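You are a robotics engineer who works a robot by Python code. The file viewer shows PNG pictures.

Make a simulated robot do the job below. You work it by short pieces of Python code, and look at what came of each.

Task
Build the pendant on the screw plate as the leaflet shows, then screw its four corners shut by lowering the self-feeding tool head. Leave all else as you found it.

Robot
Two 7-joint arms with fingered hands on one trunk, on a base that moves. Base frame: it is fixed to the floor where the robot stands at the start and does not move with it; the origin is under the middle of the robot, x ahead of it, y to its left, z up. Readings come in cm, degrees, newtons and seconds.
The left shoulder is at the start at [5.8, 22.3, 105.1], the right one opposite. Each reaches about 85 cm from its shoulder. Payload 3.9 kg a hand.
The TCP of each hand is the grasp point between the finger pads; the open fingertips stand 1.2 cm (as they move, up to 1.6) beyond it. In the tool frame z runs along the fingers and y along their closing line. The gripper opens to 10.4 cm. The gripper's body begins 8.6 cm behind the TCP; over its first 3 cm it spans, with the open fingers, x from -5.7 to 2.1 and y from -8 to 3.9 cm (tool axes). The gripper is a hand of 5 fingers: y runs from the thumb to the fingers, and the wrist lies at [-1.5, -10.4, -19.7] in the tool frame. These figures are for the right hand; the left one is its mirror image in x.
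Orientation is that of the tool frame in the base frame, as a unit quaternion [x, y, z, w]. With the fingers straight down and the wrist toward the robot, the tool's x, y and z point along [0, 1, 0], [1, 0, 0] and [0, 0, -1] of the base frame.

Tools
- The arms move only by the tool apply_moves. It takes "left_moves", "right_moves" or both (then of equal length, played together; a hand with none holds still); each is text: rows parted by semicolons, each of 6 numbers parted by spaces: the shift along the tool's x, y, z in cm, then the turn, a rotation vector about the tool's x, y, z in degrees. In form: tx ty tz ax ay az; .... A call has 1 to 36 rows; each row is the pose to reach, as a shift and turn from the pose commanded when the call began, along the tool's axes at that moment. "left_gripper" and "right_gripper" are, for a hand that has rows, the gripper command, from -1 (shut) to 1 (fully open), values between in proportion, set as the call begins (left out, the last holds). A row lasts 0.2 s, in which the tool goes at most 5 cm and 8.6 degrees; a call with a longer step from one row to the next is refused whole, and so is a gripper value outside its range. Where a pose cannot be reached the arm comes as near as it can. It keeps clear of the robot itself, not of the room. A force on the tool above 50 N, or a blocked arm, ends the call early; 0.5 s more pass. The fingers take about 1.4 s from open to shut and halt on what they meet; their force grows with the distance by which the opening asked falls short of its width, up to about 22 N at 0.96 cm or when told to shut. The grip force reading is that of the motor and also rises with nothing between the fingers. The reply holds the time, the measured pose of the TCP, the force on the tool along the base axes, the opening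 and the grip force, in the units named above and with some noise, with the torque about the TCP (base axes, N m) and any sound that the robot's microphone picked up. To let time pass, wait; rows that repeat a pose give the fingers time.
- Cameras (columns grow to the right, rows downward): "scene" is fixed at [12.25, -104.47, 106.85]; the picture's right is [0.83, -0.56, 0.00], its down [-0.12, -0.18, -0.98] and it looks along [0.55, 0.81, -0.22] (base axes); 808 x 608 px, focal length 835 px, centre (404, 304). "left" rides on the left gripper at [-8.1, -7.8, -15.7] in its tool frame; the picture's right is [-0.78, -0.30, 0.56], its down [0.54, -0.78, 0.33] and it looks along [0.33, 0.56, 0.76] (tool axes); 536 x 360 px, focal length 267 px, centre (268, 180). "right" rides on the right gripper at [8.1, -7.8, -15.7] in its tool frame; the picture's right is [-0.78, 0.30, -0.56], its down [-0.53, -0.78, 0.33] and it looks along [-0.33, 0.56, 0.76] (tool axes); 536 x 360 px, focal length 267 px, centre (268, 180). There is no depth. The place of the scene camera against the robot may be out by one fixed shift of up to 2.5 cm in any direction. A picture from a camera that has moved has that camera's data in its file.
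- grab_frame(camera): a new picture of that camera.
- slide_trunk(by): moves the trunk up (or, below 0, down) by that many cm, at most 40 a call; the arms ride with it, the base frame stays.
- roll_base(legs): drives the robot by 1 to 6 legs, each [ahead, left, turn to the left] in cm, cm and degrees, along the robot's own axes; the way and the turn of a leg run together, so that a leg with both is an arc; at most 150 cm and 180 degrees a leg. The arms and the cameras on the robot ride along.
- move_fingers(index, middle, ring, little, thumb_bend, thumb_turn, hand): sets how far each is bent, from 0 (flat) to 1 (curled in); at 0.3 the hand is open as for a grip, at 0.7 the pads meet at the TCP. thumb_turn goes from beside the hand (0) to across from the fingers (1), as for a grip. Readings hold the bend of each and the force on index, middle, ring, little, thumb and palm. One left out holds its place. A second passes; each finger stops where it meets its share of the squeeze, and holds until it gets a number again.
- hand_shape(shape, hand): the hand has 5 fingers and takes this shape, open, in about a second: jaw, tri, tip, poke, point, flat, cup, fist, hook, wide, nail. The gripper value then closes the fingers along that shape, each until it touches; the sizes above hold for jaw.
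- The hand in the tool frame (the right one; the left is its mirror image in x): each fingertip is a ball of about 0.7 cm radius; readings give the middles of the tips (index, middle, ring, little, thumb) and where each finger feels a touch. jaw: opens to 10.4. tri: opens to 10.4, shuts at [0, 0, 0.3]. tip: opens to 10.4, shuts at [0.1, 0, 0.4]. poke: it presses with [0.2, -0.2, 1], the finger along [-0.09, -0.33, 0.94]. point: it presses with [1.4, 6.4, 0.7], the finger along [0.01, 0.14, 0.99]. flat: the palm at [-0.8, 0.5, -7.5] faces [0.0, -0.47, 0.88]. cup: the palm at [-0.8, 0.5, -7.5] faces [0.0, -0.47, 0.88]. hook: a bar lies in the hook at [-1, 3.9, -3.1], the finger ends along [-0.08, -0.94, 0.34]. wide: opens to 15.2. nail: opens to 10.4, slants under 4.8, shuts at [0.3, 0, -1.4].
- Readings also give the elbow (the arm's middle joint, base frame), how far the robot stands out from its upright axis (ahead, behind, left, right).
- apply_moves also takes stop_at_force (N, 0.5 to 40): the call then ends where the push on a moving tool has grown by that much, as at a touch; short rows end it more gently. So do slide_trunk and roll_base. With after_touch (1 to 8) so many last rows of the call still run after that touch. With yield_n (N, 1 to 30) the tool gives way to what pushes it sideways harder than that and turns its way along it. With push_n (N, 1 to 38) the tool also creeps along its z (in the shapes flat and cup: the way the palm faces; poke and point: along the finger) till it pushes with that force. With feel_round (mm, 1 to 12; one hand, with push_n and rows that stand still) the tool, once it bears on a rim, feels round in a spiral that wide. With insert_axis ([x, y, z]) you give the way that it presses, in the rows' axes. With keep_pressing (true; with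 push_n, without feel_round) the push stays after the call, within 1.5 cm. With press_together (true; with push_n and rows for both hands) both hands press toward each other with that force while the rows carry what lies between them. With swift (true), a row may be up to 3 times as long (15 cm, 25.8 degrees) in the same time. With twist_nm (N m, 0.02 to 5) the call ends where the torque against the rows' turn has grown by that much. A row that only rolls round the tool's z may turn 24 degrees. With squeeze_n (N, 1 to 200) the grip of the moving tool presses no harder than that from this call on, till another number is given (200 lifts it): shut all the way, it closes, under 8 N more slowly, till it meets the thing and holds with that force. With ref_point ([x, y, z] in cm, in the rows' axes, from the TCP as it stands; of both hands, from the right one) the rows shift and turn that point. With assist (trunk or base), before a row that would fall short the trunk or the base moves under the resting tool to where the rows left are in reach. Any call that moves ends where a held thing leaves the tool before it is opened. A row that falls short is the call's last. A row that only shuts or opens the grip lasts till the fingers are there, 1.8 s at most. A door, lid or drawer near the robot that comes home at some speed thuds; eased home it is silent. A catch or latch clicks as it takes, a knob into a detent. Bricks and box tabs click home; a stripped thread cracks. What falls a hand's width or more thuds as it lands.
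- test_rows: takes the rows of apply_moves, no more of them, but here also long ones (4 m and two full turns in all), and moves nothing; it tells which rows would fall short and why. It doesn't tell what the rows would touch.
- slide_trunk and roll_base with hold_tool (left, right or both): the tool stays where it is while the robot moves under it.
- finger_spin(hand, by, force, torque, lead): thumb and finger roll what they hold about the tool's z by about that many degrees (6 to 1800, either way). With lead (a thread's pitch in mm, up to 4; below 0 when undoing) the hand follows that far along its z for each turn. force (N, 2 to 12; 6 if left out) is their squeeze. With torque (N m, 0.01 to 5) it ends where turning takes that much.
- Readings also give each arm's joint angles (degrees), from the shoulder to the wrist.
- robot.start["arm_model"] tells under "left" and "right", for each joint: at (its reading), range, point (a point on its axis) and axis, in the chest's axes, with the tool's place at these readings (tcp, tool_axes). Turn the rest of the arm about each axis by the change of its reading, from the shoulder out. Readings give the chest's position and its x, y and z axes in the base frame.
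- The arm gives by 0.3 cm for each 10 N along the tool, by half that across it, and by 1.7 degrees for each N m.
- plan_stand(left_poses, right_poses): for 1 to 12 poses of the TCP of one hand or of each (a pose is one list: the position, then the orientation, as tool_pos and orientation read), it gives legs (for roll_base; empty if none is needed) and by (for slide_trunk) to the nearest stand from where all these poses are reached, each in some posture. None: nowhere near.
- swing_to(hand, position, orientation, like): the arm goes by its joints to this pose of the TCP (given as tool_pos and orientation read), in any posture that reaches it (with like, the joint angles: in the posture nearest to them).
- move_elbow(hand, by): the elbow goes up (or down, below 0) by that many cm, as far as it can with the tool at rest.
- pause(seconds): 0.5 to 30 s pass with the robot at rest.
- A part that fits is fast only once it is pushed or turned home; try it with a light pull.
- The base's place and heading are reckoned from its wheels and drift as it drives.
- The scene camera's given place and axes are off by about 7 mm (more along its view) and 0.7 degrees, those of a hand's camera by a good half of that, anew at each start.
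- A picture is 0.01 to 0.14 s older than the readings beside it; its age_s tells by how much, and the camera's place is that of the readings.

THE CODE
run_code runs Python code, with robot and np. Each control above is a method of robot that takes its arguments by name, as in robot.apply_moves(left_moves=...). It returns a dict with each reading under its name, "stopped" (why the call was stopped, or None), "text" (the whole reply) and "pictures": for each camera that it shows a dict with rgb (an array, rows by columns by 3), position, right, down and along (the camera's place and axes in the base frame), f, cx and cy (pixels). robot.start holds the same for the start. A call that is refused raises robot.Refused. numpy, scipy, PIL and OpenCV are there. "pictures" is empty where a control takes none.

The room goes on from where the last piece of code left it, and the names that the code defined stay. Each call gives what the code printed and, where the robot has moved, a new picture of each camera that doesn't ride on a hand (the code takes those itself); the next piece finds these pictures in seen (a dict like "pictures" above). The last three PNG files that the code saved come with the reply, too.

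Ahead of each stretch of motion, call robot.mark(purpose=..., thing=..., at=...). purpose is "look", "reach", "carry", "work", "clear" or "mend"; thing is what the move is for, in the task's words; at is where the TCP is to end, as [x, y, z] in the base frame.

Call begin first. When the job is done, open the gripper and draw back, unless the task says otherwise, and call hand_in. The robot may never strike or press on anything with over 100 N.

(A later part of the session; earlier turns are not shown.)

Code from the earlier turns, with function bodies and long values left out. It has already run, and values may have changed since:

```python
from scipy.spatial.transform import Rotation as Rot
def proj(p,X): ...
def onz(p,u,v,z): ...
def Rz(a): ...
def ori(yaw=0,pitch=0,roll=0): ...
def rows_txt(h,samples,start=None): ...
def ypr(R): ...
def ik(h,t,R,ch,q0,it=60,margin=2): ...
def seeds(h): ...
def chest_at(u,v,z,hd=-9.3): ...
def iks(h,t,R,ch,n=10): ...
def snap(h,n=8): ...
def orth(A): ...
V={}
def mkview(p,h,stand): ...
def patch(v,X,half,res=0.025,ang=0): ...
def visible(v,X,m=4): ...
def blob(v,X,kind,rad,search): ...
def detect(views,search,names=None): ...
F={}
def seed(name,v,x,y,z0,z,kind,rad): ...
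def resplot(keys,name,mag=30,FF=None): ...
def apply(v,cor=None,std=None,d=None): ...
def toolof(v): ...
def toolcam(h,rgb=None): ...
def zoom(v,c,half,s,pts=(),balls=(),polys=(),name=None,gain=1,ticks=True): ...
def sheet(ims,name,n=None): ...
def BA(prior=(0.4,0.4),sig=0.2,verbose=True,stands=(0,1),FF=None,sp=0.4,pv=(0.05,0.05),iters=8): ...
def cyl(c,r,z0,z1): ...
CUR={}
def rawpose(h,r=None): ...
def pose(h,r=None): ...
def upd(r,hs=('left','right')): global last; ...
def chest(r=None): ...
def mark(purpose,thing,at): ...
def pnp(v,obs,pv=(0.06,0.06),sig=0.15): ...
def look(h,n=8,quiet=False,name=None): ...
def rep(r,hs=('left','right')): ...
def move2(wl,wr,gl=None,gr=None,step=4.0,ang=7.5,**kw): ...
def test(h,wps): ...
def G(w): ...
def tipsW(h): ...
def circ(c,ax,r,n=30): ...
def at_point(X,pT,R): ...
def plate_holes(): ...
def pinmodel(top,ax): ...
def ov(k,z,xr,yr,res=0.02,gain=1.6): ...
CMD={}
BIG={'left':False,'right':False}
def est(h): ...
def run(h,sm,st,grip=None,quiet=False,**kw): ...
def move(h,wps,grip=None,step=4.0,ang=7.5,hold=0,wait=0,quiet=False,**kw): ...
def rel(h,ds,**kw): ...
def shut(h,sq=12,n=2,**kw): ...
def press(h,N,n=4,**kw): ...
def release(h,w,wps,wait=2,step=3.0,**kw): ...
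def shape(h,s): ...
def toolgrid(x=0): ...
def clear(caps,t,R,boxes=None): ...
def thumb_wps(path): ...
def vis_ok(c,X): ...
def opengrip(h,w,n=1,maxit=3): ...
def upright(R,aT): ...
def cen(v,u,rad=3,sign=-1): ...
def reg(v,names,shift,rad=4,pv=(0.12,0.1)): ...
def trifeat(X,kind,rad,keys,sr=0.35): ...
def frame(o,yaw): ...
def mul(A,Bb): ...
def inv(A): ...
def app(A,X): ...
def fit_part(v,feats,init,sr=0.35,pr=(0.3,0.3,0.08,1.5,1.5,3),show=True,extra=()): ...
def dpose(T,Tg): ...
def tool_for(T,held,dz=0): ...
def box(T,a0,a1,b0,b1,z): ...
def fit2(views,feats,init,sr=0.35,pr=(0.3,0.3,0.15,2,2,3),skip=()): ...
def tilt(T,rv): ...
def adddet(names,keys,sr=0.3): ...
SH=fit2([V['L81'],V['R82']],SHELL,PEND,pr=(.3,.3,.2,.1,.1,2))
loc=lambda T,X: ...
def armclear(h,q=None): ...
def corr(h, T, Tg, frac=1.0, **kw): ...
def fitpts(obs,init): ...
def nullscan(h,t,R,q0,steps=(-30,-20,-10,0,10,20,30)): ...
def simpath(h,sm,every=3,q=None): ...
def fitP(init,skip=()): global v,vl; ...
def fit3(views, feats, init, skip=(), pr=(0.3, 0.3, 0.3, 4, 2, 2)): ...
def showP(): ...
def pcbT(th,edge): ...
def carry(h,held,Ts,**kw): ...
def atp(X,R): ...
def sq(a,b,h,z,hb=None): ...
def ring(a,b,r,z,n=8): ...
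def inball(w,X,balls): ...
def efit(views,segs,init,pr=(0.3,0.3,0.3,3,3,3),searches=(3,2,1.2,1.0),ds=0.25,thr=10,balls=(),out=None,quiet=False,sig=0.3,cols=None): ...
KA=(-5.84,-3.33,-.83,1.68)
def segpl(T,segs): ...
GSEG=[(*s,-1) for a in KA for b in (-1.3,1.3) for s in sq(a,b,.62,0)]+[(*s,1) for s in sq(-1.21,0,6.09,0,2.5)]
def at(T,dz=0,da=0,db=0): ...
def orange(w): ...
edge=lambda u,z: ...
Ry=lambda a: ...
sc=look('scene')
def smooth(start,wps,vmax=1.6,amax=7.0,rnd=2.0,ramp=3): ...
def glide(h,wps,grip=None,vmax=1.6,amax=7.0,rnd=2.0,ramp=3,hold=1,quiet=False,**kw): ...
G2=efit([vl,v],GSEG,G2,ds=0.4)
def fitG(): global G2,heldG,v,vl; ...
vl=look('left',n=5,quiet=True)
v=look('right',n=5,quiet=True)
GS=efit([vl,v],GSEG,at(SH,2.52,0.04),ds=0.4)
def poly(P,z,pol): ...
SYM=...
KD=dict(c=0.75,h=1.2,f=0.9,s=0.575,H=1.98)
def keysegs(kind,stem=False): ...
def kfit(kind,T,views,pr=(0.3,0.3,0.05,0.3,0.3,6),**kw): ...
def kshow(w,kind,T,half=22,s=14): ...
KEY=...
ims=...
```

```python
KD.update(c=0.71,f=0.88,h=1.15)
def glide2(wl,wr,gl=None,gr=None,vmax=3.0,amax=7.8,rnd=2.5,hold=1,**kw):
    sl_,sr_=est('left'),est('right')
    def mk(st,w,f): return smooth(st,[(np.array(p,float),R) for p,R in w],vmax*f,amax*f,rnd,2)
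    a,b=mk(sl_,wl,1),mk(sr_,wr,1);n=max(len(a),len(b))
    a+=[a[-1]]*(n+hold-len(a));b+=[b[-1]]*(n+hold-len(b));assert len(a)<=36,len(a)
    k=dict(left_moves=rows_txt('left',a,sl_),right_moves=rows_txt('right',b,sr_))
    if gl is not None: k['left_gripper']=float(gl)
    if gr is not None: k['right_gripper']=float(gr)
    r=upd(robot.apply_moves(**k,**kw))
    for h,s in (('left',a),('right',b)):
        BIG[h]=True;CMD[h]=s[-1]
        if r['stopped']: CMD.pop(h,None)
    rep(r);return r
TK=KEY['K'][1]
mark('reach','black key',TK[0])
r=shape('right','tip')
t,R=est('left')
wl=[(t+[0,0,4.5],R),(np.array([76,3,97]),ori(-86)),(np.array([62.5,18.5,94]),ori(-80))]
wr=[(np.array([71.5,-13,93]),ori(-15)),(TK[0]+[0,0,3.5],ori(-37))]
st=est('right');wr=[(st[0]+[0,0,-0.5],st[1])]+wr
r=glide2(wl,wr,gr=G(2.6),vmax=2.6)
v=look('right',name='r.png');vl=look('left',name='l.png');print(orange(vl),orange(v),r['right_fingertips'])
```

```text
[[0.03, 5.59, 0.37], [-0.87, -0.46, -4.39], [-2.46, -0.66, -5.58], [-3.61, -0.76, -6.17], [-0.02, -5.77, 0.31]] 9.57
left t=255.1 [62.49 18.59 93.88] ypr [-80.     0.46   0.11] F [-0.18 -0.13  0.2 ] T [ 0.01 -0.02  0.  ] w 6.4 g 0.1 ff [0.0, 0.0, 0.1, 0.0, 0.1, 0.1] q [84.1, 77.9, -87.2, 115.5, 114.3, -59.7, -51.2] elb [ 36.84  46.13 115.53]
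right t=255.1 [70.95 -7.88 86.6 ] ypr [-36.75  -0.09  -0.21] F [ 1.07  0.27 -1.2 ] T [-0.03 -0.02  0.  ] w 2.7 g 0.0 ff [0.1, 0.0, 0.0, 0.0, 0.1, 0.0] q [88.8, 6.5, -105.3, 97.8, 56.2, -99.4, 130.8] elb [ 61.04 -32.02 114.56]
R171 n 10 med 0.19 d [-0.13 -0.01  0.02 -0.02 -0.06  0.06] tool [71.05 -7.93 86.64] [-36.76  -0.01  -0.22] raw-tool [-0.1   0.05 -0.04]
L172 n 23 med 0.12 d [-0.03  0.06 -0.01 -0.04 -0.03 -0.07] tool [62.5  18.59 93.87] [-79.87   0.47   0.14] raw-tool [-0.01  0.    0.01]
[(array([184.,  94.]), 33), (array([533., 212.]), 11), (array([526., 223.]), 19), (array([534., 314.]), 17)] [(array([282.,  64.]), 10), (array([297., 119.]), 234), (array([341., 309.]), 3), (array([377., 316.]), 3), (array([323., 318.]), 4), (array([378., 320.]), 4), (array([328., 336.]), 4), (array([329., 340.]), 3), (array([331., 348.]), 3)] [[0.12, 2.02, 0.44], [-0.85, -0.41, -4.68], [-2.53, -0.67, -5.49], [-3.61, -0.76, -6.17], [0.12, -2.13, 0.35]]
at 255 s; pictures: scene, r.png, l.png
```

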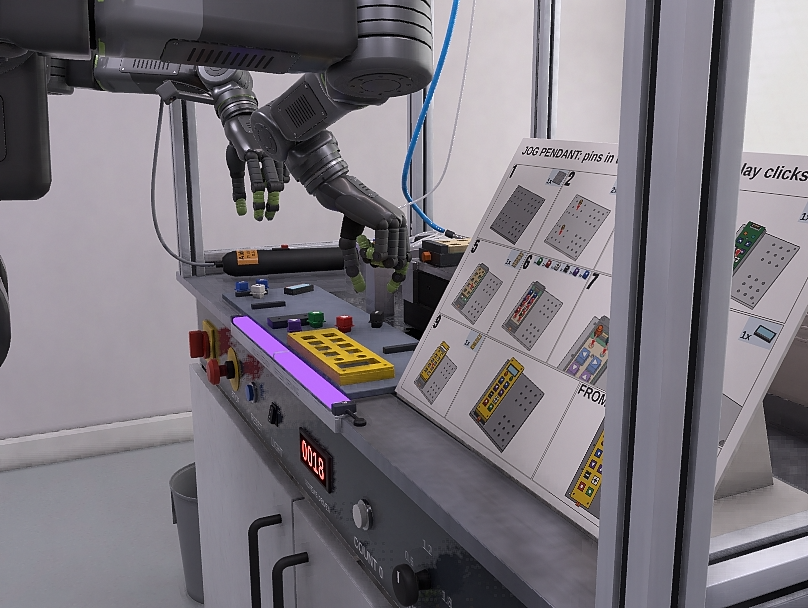

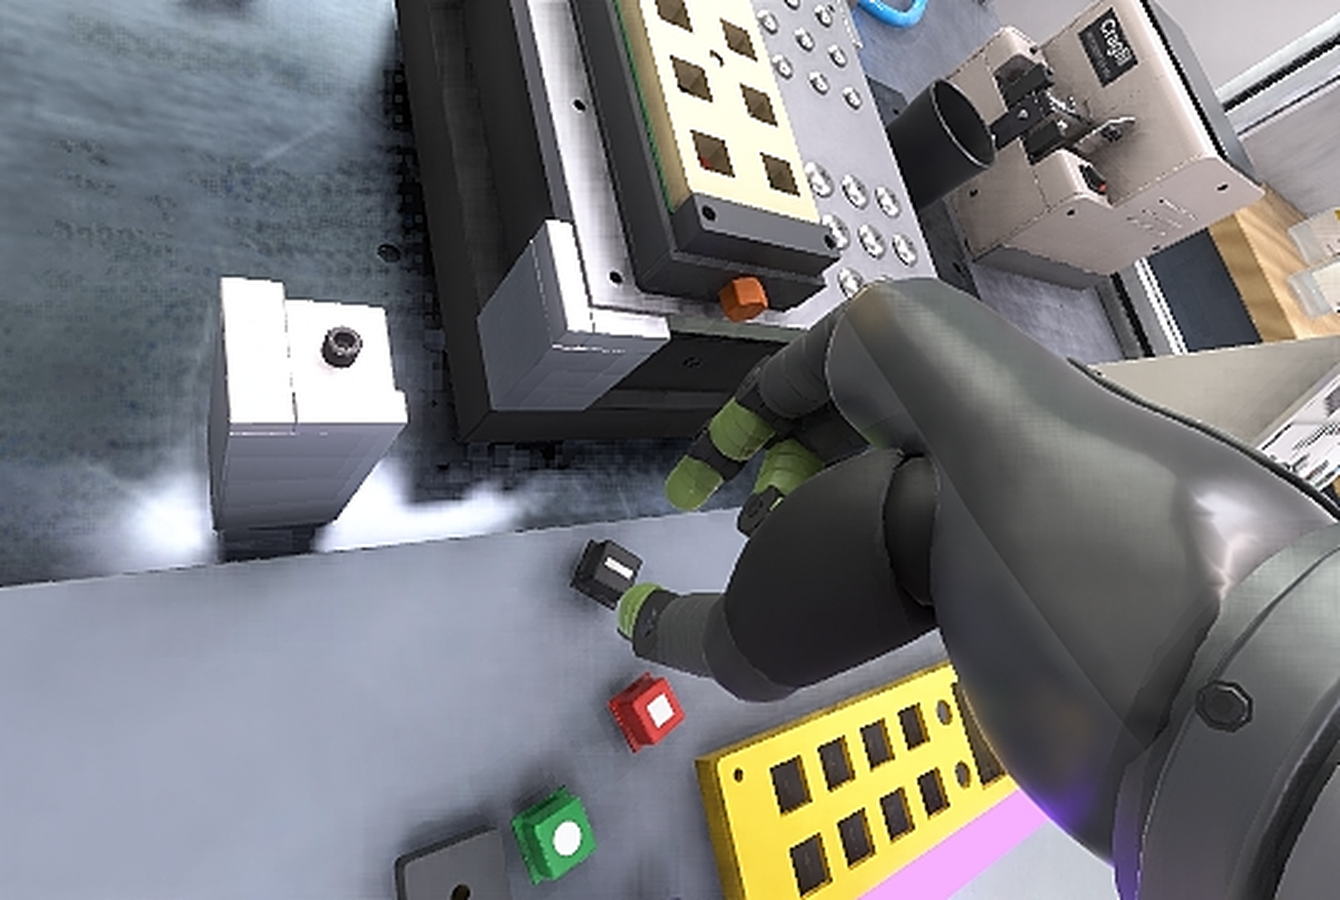

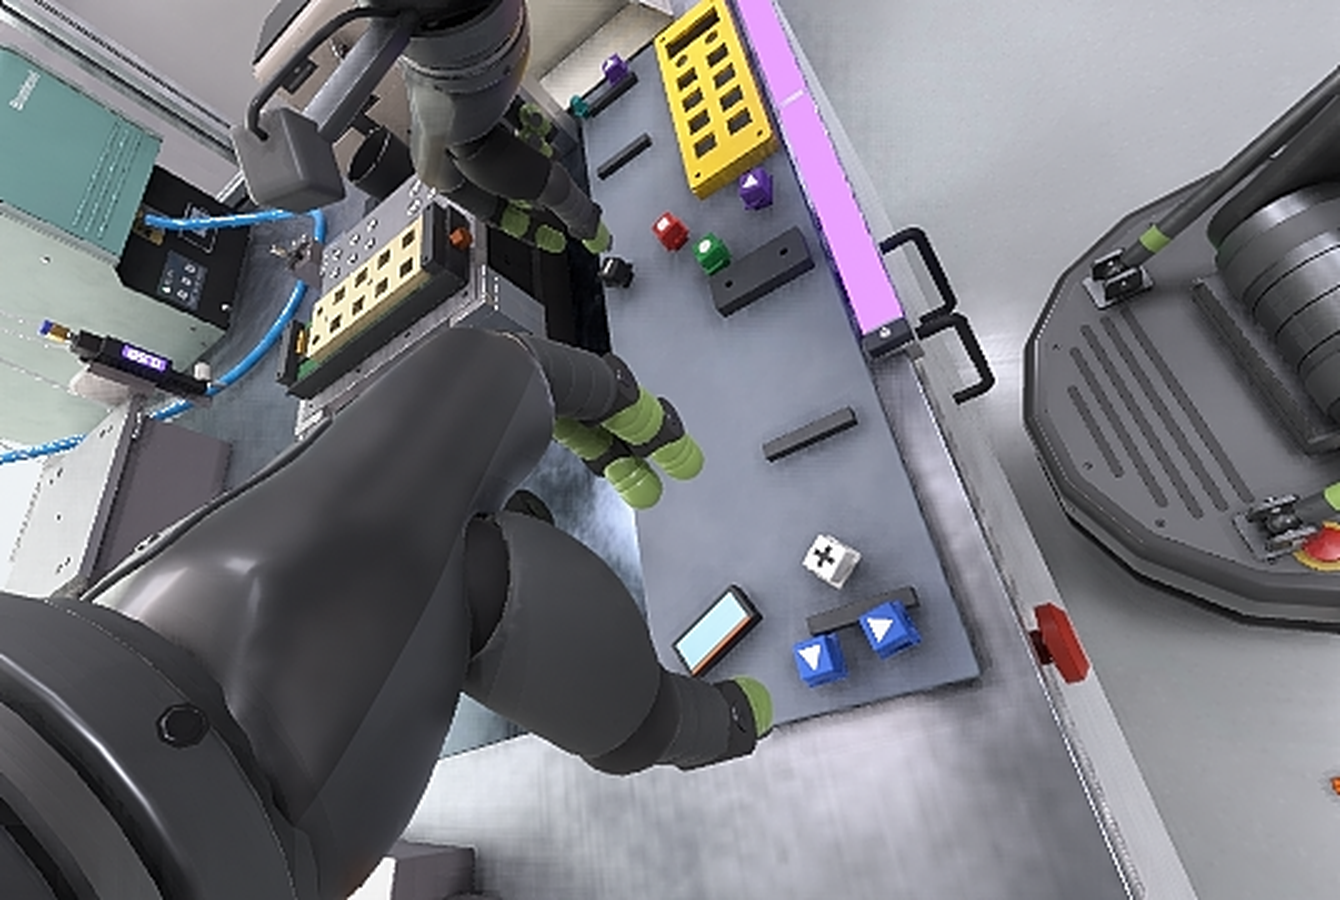

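```python
print(onz(vl,534.5,314.5,0.6),vl['position'])
zoom(vl,(516,314),20,20,name='z.png',gain=1.2)
KEY.update({'B2':('tri',frame([60.68,19.15,83.13],190)),'B1':('tri',frame([63.72,19.5,83.13],88)),'W':('plus',frame([62.05,15.68,83.13],40))})
ims=[]
for n in ('B2','B1','W','R','G','P','K'):
    kind,T0=KEY[n]
    ws=[V[k] for k in ('L141','L143','L147','L152','L156','R151','L163','L172','R171') if visible(V[k],T0[0],10)]
    T1=kfit(kind,T0,ws);KEY[n]=(kind,T1);print(n,T1[0],Rot.from_matrix(T1[1]).as_euler('ZYX',degrees=True))
    if n in('B2','B1','W'): ims+=[kshow(w,kind,T1,s=11) for w in (V['L172'],V['L147'],V['L141'])]
sheet(ims,'k.png',3)
print([loc(KEY['K'][1],x) for x in tipsW('right')])
```

```text
[40.02 31.28  0.6 ] [ 53.18  25.04 110.15]
efit d [-0.11 -0.03  0.02 -0.05  0.01  1.29] [(59, 0.19), (70, 0.21)]
B2 [60.57 19.12 83.15] [-168.71   -0.02    0.05]
efit d [ 0.02  0.04  0.02  0.1  -0.01  3.43] [(71, 0.2), (3, 0.84), (68, 0.15), (71, 0.28)]
B1 [63.74 19.54 83.15] [91.43 -0.1  -0.01]
efit d [ 0.01 -0.01  0.02 -0.14 -0.09  1.03] [(70, 0.19), (0, None), (71, 0.23), (62, 0.24)]
W [62.06 15.67 83.15] [41.03  0.02 -0.17]
efit d [-0.   -0.   -0.   -0.11  0.3  -0.15] [(72, 0.18), (72, 0.25), (72, 0.31), (72, 0.23), (67, 0.19), (72, 0.13), (69, 0.18), (72, 0.22)]
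R [66.29 -8.52 83.13] [18.81  0.12  0.05]
efit d [-0.   -0.    0.01 -0.02  0.21 -1.31] [(62, 0.26), (62, 0.46), (62, 0.38), (62, 0.42), (58, 0.38), (62, 0.22), (54, 0.21), (62, 0.34)]
G [63.9  -4.74 83.14] [10.03  0.17  0.02]
efit d [ 0.01  0.01  0.02  0.07 -0.14  1.11] [(67, 0.15), (71, 0.24), (71, 0.2), (69, 0.16)]
P [60.13 -7.42 83.12] [-104.84   -0.07    0.15]
efit d [ 0.    0.01  0.   -0.12  0.12 -0.88] [(58, 0.25), (69, 0.4), (65, 0.32), (64, 0.23), (69, 0.15), (61, 0.19), (68, 0.26), (58, 0.18), (69, 0.25)]
K [70.89 -8.07 83.13] [-37.8    0.    -0.02]
[array([2.05, 0.37, 3.07]), array([-0.36, -0.63,  8.19]), array([-0.59, -2.31,  9.01]), array([-0.66, -3.39,  9.69]), array([-2.1 ,  0.29,  3.16])]
at 255 s; pictures: z.png, k.png
```

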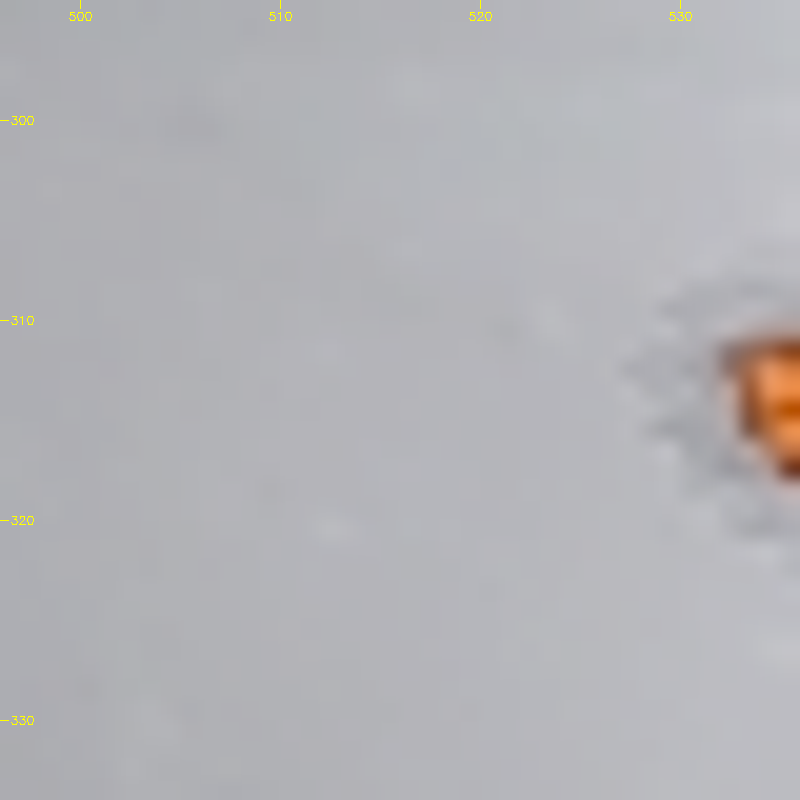

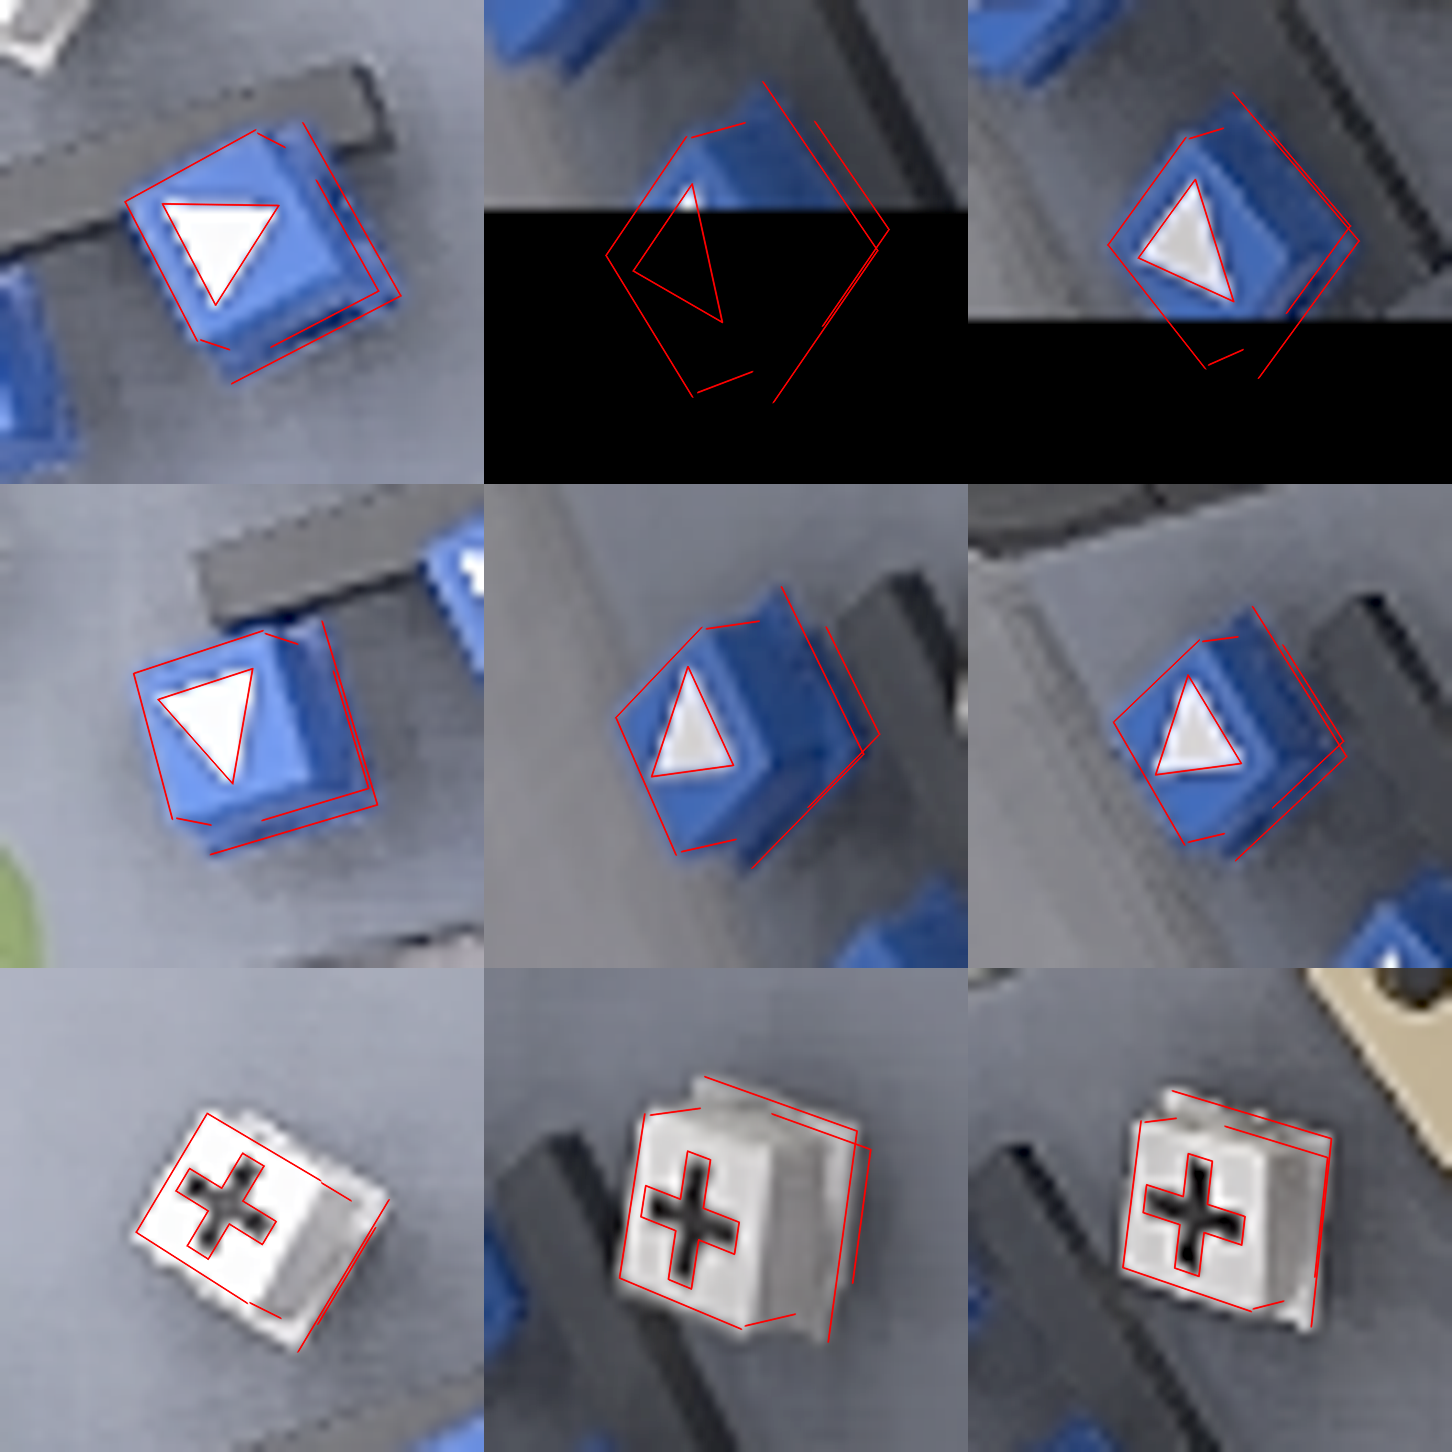

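```python
KD.update(c=0.725,f=0.89,h=1.17)
PP={'right':np.array([0.07,-0.03,0.37]),'left':np.array([-0.05,-0.05,0.36])}
def gpose(h,T,R,d): return (T[0]-[0,0,d]-R@PP[h],R)
def tips2(h): t=tipsW(h);return t[[0,4]]
def balls(h,rr=(0.78,0.88)):
    t=tips2(h);R=CUR[h][1];out=[]
    for p,r_,sg in zip(t,rr,(1,-1)):
        for s in (0,0.7,1.4,2.1): out.append((p+s*R@np.array([0,sg*0.72,-0.69]),r_+0.05*s))
    return out
F['kK']['gone']=True
kind,TK=KEY['K']
r=corr('right',v['tool'],gpose('right',TK,ori(-37.5),0.35),step=0.9,hold=2,stop_at_force=2.5)
v=look('right',n=5);T1=kfit(kind,TK,[v],pr=(0.3,0.3,0.01,0.1,0.1,6),balls=balls('right'));print(dpose(T1,TK))
print([loc(T1,x) for x in tips2('right')])
zoom(v,(260,225),35,14,polys=segpl(T1,keysegs(kind)(v,T1)),balls=balls('right'),gain=1.4,name='z.png');
```

```text
right t=257.3 [70.82 -8.03 83.19] ypr [-37.88   0.4    0.09] F [-0.02 -0.51 -0.6 ] T [-0.02 -0.01 -0.03] w 2.7 g 0.1 ff [0.1, 0.0, 0.0, 0.0, 0.1, 0.0] q [85.0, 5.9, -107.6, 95.9, 52.5, -97.8, 132.9] elb [ 61.   -31.74 112.41]
  >> right_mean force [0.22, -0.19, -0.69]
R173 n 7 med 0.14 d [ 0.01 -0.05 -0.02  0.02 -0.07  0.05] tool [70.91 -8.15 83.18] [-37.79   0.38   0.2 ] raw-tool [-0.08  0.12  0.01]
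efit d [-0.01 -0.01  0.    0.    0.    1.3 ] [(65, 0.1)]
[-0.01 -0.01  0.    0.    0.    1.3 ]
[array([ 2.08,  0.04, -0.37]), array([-2.06,  0.13, -0.31])]
at 257 s; pictures: scene, z.png
```

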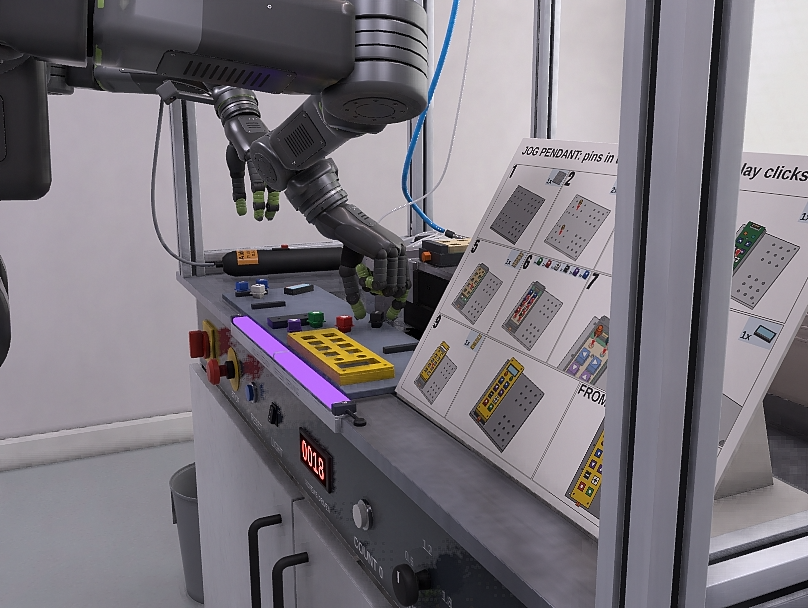

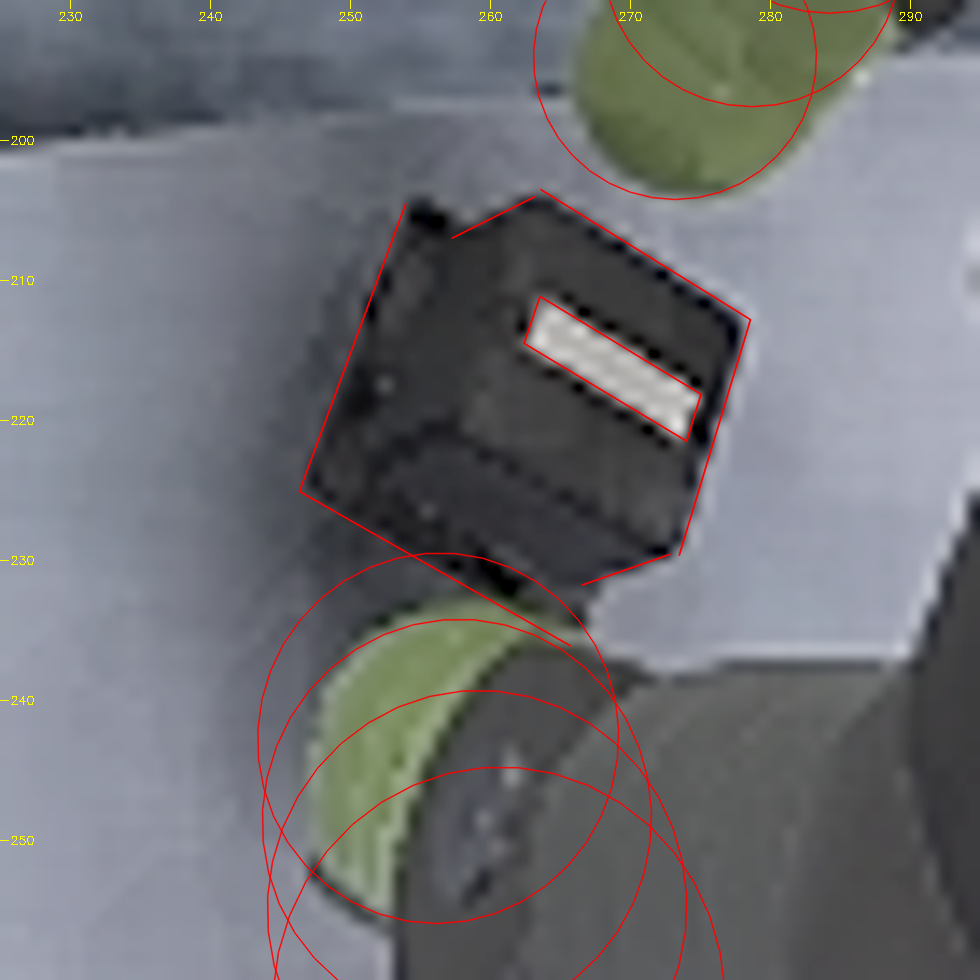

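```python
PP['right']=np.array([0.0,-0.03,0.37]);PP['left']=np.array([0,-0.05,0.36])
def pinch(h,sq=2.5,need=1.2):
    r=shut(h,sq,2)
    for i in range(3):
        f=r[h+'_finger forces']
        if min(f[4],f[0]+f[1])>need: break
        r=shut(h,sq,2)
    return r
r=pinch('right',2.5)
v=look('right',n=5);T1=kfit(kind,T1,[v],pr=(0.3,0.3,0.02,1,1,6),balls=balls('right'));print(dpose(T1,TK))
heldK=mul(inv(v['tool']),T1);print(heldK[0],[loc(T1,x) for x in tips2('right')])
zoom(v,(260,225),35,14,polys=segpl(T1,keysegs(kind)(v,T1)),gain=1.4,name='z.png');
```

```text
right t=258.7 [70.81 -8.02 83.19] ypr [-37.73   0.51   0.04] F [ 0.19 -0.58  0.7 ] T [ 0.   -0.01  0.04] w 1.04 g 2.8 ff [3.2, 0.0, 0.0, 0.0, 3.2, 0.1] q [85.0, 5.9, -107.6, 95.9, 52.5, -97.8, 132.9] elb [ 61.   -31.74 112.41]
  >> right_mean force [0.03, -0.09, 0.04]
  >> right_touch [[0.08, 0.91, 0.41], None, None, None, [0.05, -0.6, 0.32]]
[[0.11, 1.4, 0.4], [-0.99, -0.45, -5.14], [-2.5, -0.8, -5.9], [-3.54, -0.85, -6.51], [0.03, -1.24, 0.35]]
R174 n 7 med 0.14 d [ 0.01 -0.05 -0.02  0.03 -0.07  0.04] tool [70.89 -8.14 83.18] [-37.76   0.36   0.18] raw-tool [-0.08  0.11  0.01]
efit d [ 0.1  -0.03 -0.   -0.07  0.02  0.59] [(57, 0.13)]
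[ 0.1  -0.04 -0.   -0.07  0.02  1.89]
[0.07 0.06 0.05] [array([ 1.35, -0.01, -0.34]), array([-1.29, -0.  , -0.3 ])]
at 259 s; pictures: scene, z.png
```

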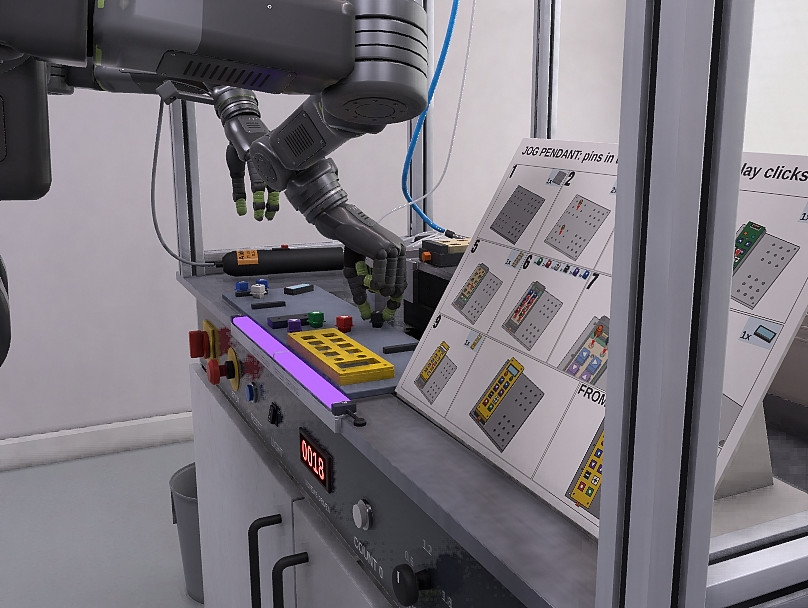

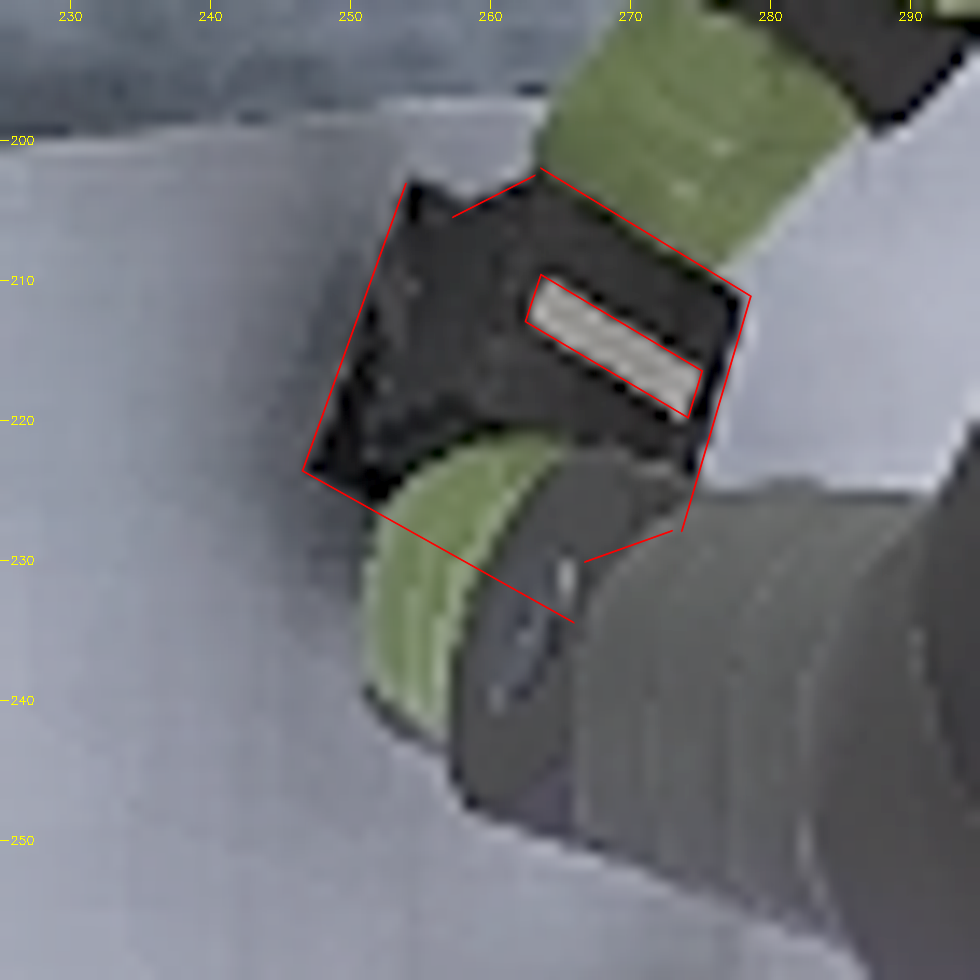

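```python
GS=efit([V[k] for k in ('L169','R170','R171','L172') if k in V],GSEG,GS,ds=0.4);print(dpose(GS,SH))
GS=(app(SH,[dpose(GS,SH)[0],dpose(GS,SH)[1],2.54]),SH[1]@Rz(dpose(GS,SH)[5]))
PLACED=[]
def slot(row,col,yaw,lift=0): return (app(GS,[KA[row-1],1.3*col,1.24+lift]),GS[1]@Rz(yaw))
def keyballs(): return [(app(T,[0,0,-0.55]),1.35) for T in PLACED]
def ktrack(h,kind,held,S,show=True,free=False):
    w=look(h,n=6,quiet=True);bl=balls(h)
    T0=mul(w['tool'],held)
    T1=kfit(kind,T0,[w],pr=(0.1,0.1,0.03,3,3,4) if not free else (0.3,0.3,0.3,6,6,6),balls=bl,quiet=True)
    Gv=efit([w],GSEG,GS,pr=(0.1,0.1,0.1,0.15,0.15,0.15),ds=0.3,searches=(2,1.2,1),balls=bl+keyballs()+[(app(T1,[0,0,-0.7]),1.5),(app(T1,[0,0,-1.5]),1.0)],quiet=True)
    D=mul(GS,inv(Gv));Tk=mul(D,T1);CUR[h]=mul(D,w['tool'])
    rel_=mul(inv(S),Tk);eu=Rot.from_matrix(Tk[1]@S[1].T).as_rotvec(degrees=True)
    print(w['k'],'slip',np.round(dpose(T1,T0),2),'reg',np.round(dpose(Gv,GS)[:3],2),'| stem',np.round(app(Tk,[0,0,-1.98])-app(S,[0,0,-1.98]),2),'rot',np.round(eu,1))
    if show: zoom(w,proj(w,app(T1,[0,0,-1])),45,11,polys=segpl(T1,keysegs(kind)(w,T1))+segpl(Gv,GSEG),gain=1.3,name='z.png')
    return Tk,mul(inv(w['tool']),T1)
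S=slot(2,1,0);Tg=tool_for(S,heldK,0.75+0.45);print(Tg[0],ypr(Tg[1]))
mark('carry','black key',tool_for(S,heldK)[0])
t,R=est('right')
r=glide('right',[(t+[0,0,3],R),(np.array([71.5,-8.2,95]),ori(-15)),(Tg[0]+[-1,0,1.2],Tg[1]),Tg],vmax=2.0,rnd=2.5,hold=2)
Tk,heldK=ktrack('right',kind,heldK,S)
```

```text
efit d [-0.    0.    0.01 -0.38  0.2  -0.06] [(139, 0.1), (180, 0.11), (115, 0.13), (180, 0.09)]
[ 0.06  0.04  2.55 -0.02 -0.07 -0.1 ]
[82.97 -8.49 94.06] [-2.06  0.36  0.27]
right t=262.3 [83.03 -8.48 94.  ] ypr [-2.08  0.13  0.34] F [ 0.01 -0.71  0.6 ] T [-0.02  0.01 -0.03] w 0.99 g 2.3 ff [3.4, 0.1, 0.1, 0.0, 3.3, 0.0] q [95.8, 15.4, -101.5, 86.1, 56.9, -70.8, 82.2] elb [ 60.35 -37.2  119.36]
  >> right_mean force [0.01, 0.28, -0.08]
  >> right_touch [[0.1, 0.93, 0.39], None, None, None, [0.02, -0.62, 0.28]]
R175 slip [ 0.    0.01 -0.   -0.18  1.25 -0.47] reg [-0.03  0.02  0.05] | stem [0.12 0.04 1.13] rot [-0.1  1.6 -0.6]
at 262 s; pictures: scene, z.png
```

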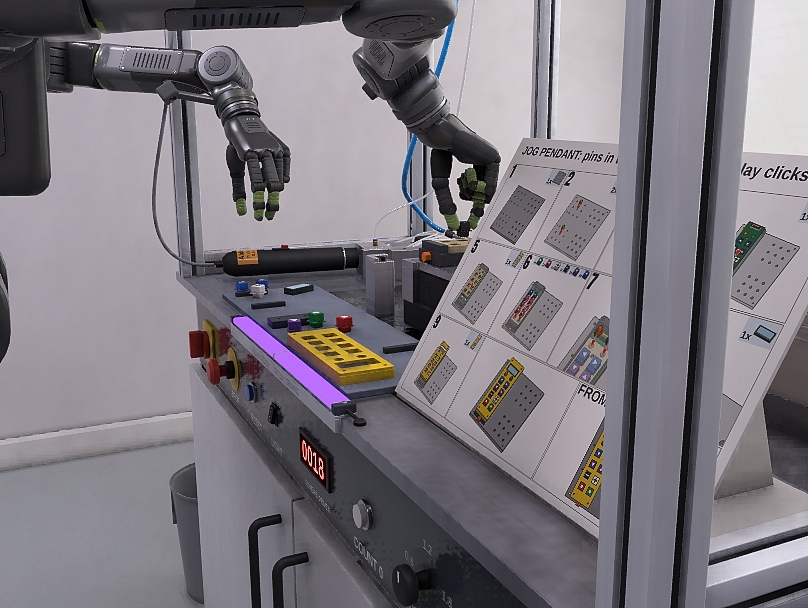

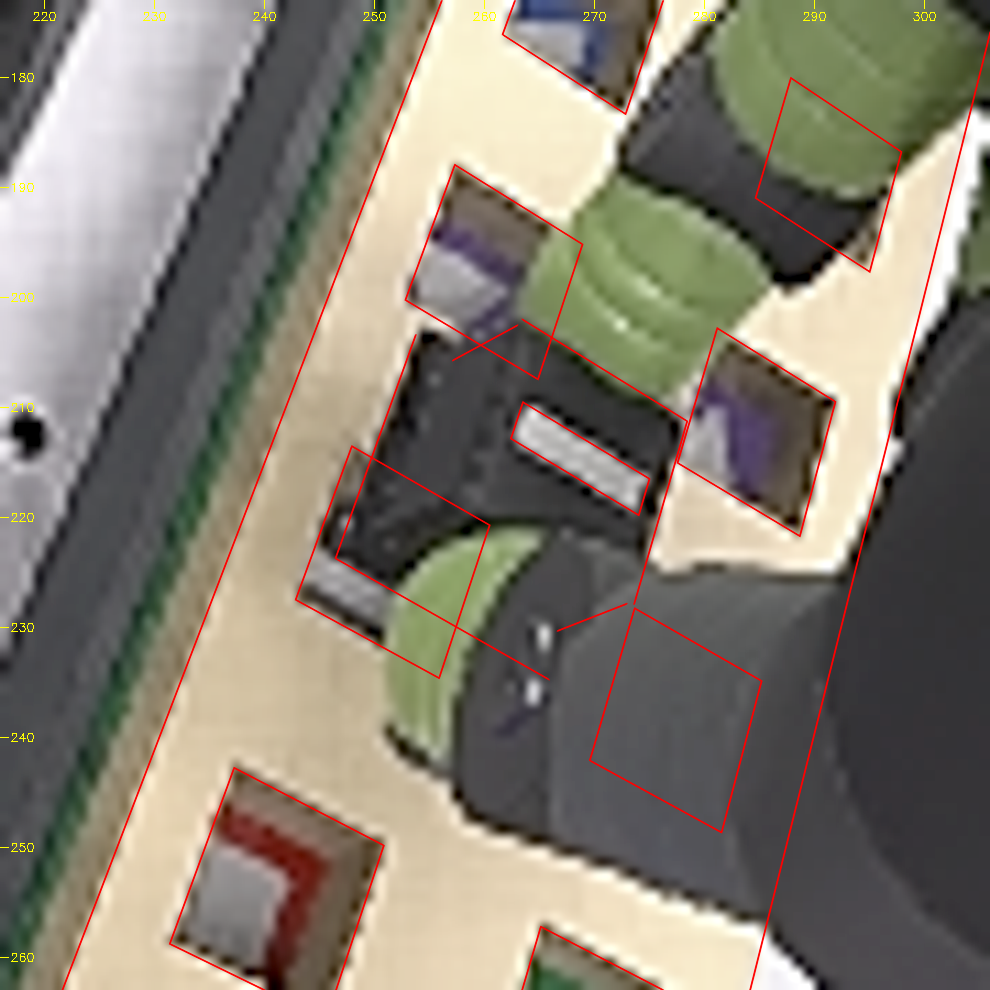

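```python
def kerr(Tk,S): return app(Tk,[0,0,-1.98])-app(S,[0,0,-1.98])
def kstep(h,Tk,S,lift,step=0.15,hold=2,f=2.0,rot=0.5):
    e=kerr(Tk,S);eu=Rot.from_matrix(S[1]@Tk[1].T).as_rotvec(degrees=True);eu=eu*[rot,rot,1]*(np.abs(eu)>[2.5,2.5,1.0])
    Q=Rot.from_rotvec(eu,degrees=True).as_matrix();st=est(h);tool=CUR[h];b=app(Tk,[0,0,-1.98])
    nt=b+Q@(tool[0]-b)-e+[0,0,lift]
    return move(h,[(st[0]+nt-tool[0],Q@st[1])],step=step,ang=1.5,hold=hold,stop_at_force=f)
r=kstep('right',Tk,S,0.9);Tk,heldK=ktrack('right',kind,heldK,S)
if np.abs(kerr(Tk,S)[:2]).max()<0.07:
    r=kstep('right',Tk,S,0.15,hold=1);Tk,heldK=ktrack('right',kind,heldK,S,free=True)
```

```text
right t=263.5 [82.93 -8.45 93.78] ypr [-2.08  0.13  0.34] F [-0.15  0.28  0.1 ] T [ 0.03 -0.01 -0.02] w 0.99 g 2.3 ff [3.3, 0.0, 0.0, 0.1, 3.4, 0.0] q [95.6, 15.5, -101.6, 86.5, 56.5, -70.8, 82.7] elb [ 60.29 -37.33 118.92]
  >> right_mean force [-0.22, 0.15, -0.33]
  >> right_touch [[0.1, 0.86, 0.4], None, None, None, [-0.02, -0.6, 0.25]]
R176 slip [-0.    0.01  0.    1.39 -1.04 -1.04] reg [-0.04  0.02  0.06] | stem [0.   0.08 0.84] rot [ 1.4  0.5 -1.6]
at 263 s; pictures: scene, z.png
```

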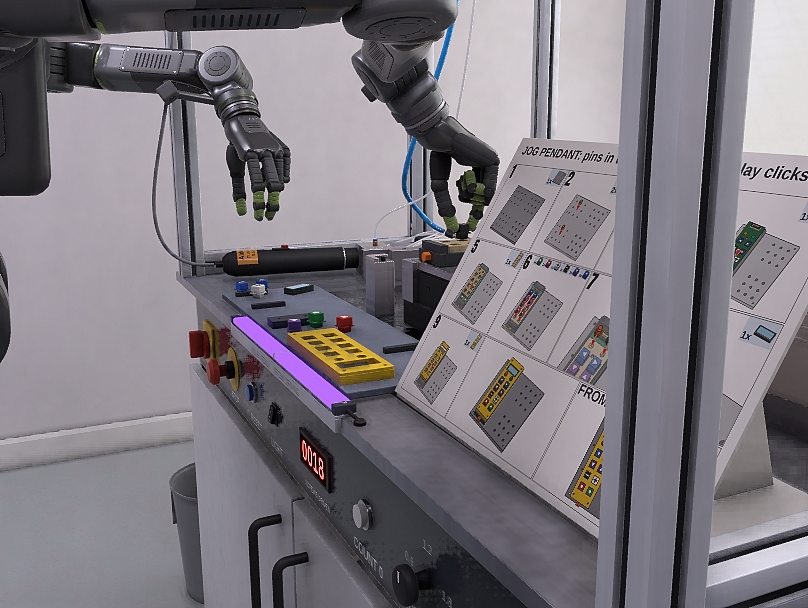

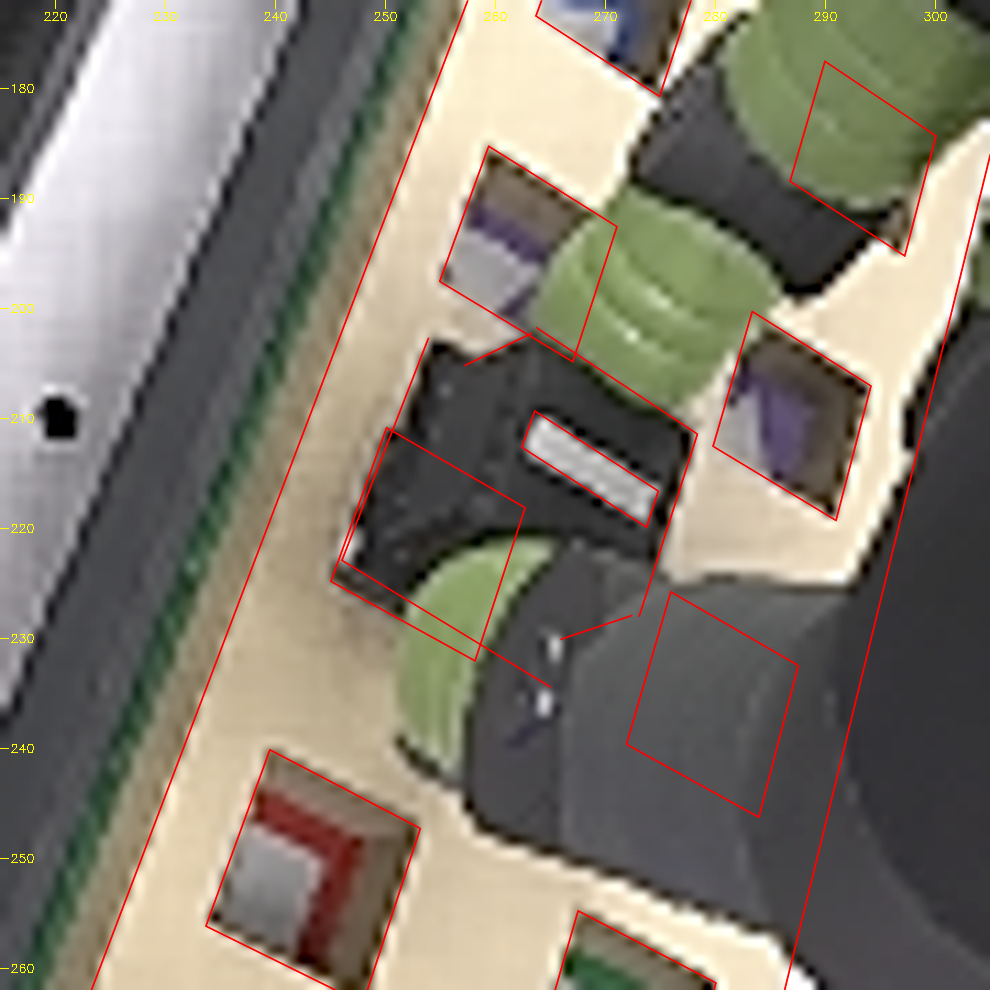

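```python
def ktrack(h,kind,held,S,show=True,free=False):
    w=look(h,n=6,quiet=True);bl=balls(h)
    T0=mul(w['tool'],held)
    T1=kfit(kind,T0,[w],pr=(0.1,0.1,0.03,1.0,1.0,2) if not free else (0.3,0.3,0.3,4,4,4),balls=bl,quiet=True)
    sl=dpose(T1,T0)
    if np.abs(sl[:3]).max()<0.04 and np.abs(sl[3:]).max()<2.5: T1=T0
    Gv=efit([w],GSEG,GS,pr=(0.1,0.1,0.1,0.15,0.15,0.15),ds=0.3,searches=(2,1.2,1),balls=bl+keyballs()+[(app(T1,[0,0,-0.7]),1.5),(app(T1,[0,0,-1.5]),1.0)],quiet=True)
    D=mul(GS,inv(Gv));Tk=mul(D,T1);CUR[h]=mul(D,w['tool'])
    eu=Rot.from_matrix(Tk[1]@S[1].T).as_rotvec(degrees=True)
    print(w['k'],'slip',np.round(sl,2),'reg',np.round(dpose(Gv,GS)[:3],2),'| stem',np.round(kerr(Tk,S),2),'rot',np.round(eu,1))
    if show: zoom(w,proj(w,app(T1,[0,0,-1])),45,11,polys=segpl(T1,keysegs(kind)(w,T1))+segpl(Gv,GSEG),gain=1.3,name='z.png')
    return Tk,mul(inv(w['tool']),T1)
heldK=mul(inv(V['R174']['tool']),T1)
Tk,heldK=ktrack('right',kind,heldK,S)
r=kstep('right',Tk,S,0.15,hold=1);Tk,heldK=ktrack('right',kind,heldK,S,free=True)
```

```text
R177 slip [-0.    0.02  0.    0.36 -0.05 -1.06] reg [-0.04  0.02  0.06] | stem [0.01 0.02 0.84] rot [ 0.2  0.3 -0.1]
right t=265.0 [82.74 -8.45 92.99] ypr [-2.08  0.13  0.34] F [-0.51  0.02 -0.7 ] T [0.01 0.02 0.02] w 0.98 g 2.5 ff [3.4, 0.1, 0.1, 0.0, 3.3, 0.0] q [94.9, 15.6, -101.9, 86.6, 55.7, -70.5, 83.1] elb [ 60.31 -37.07 118.5 ]
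  >> right_touch [[0.19, 0.88, 0.4], None, None, None, [-0.03, -0.6, 0.3]]
R178 slip [ 0.03 -0.02 -0.05  0.6   0.2  -0.45] reg [-0.1   0.04  0.05] | stem [ 0.03 -0.07  0.11] rot [ 0.7  0.5 -0.6]
at 265 s; pictures: scene, z.png
```

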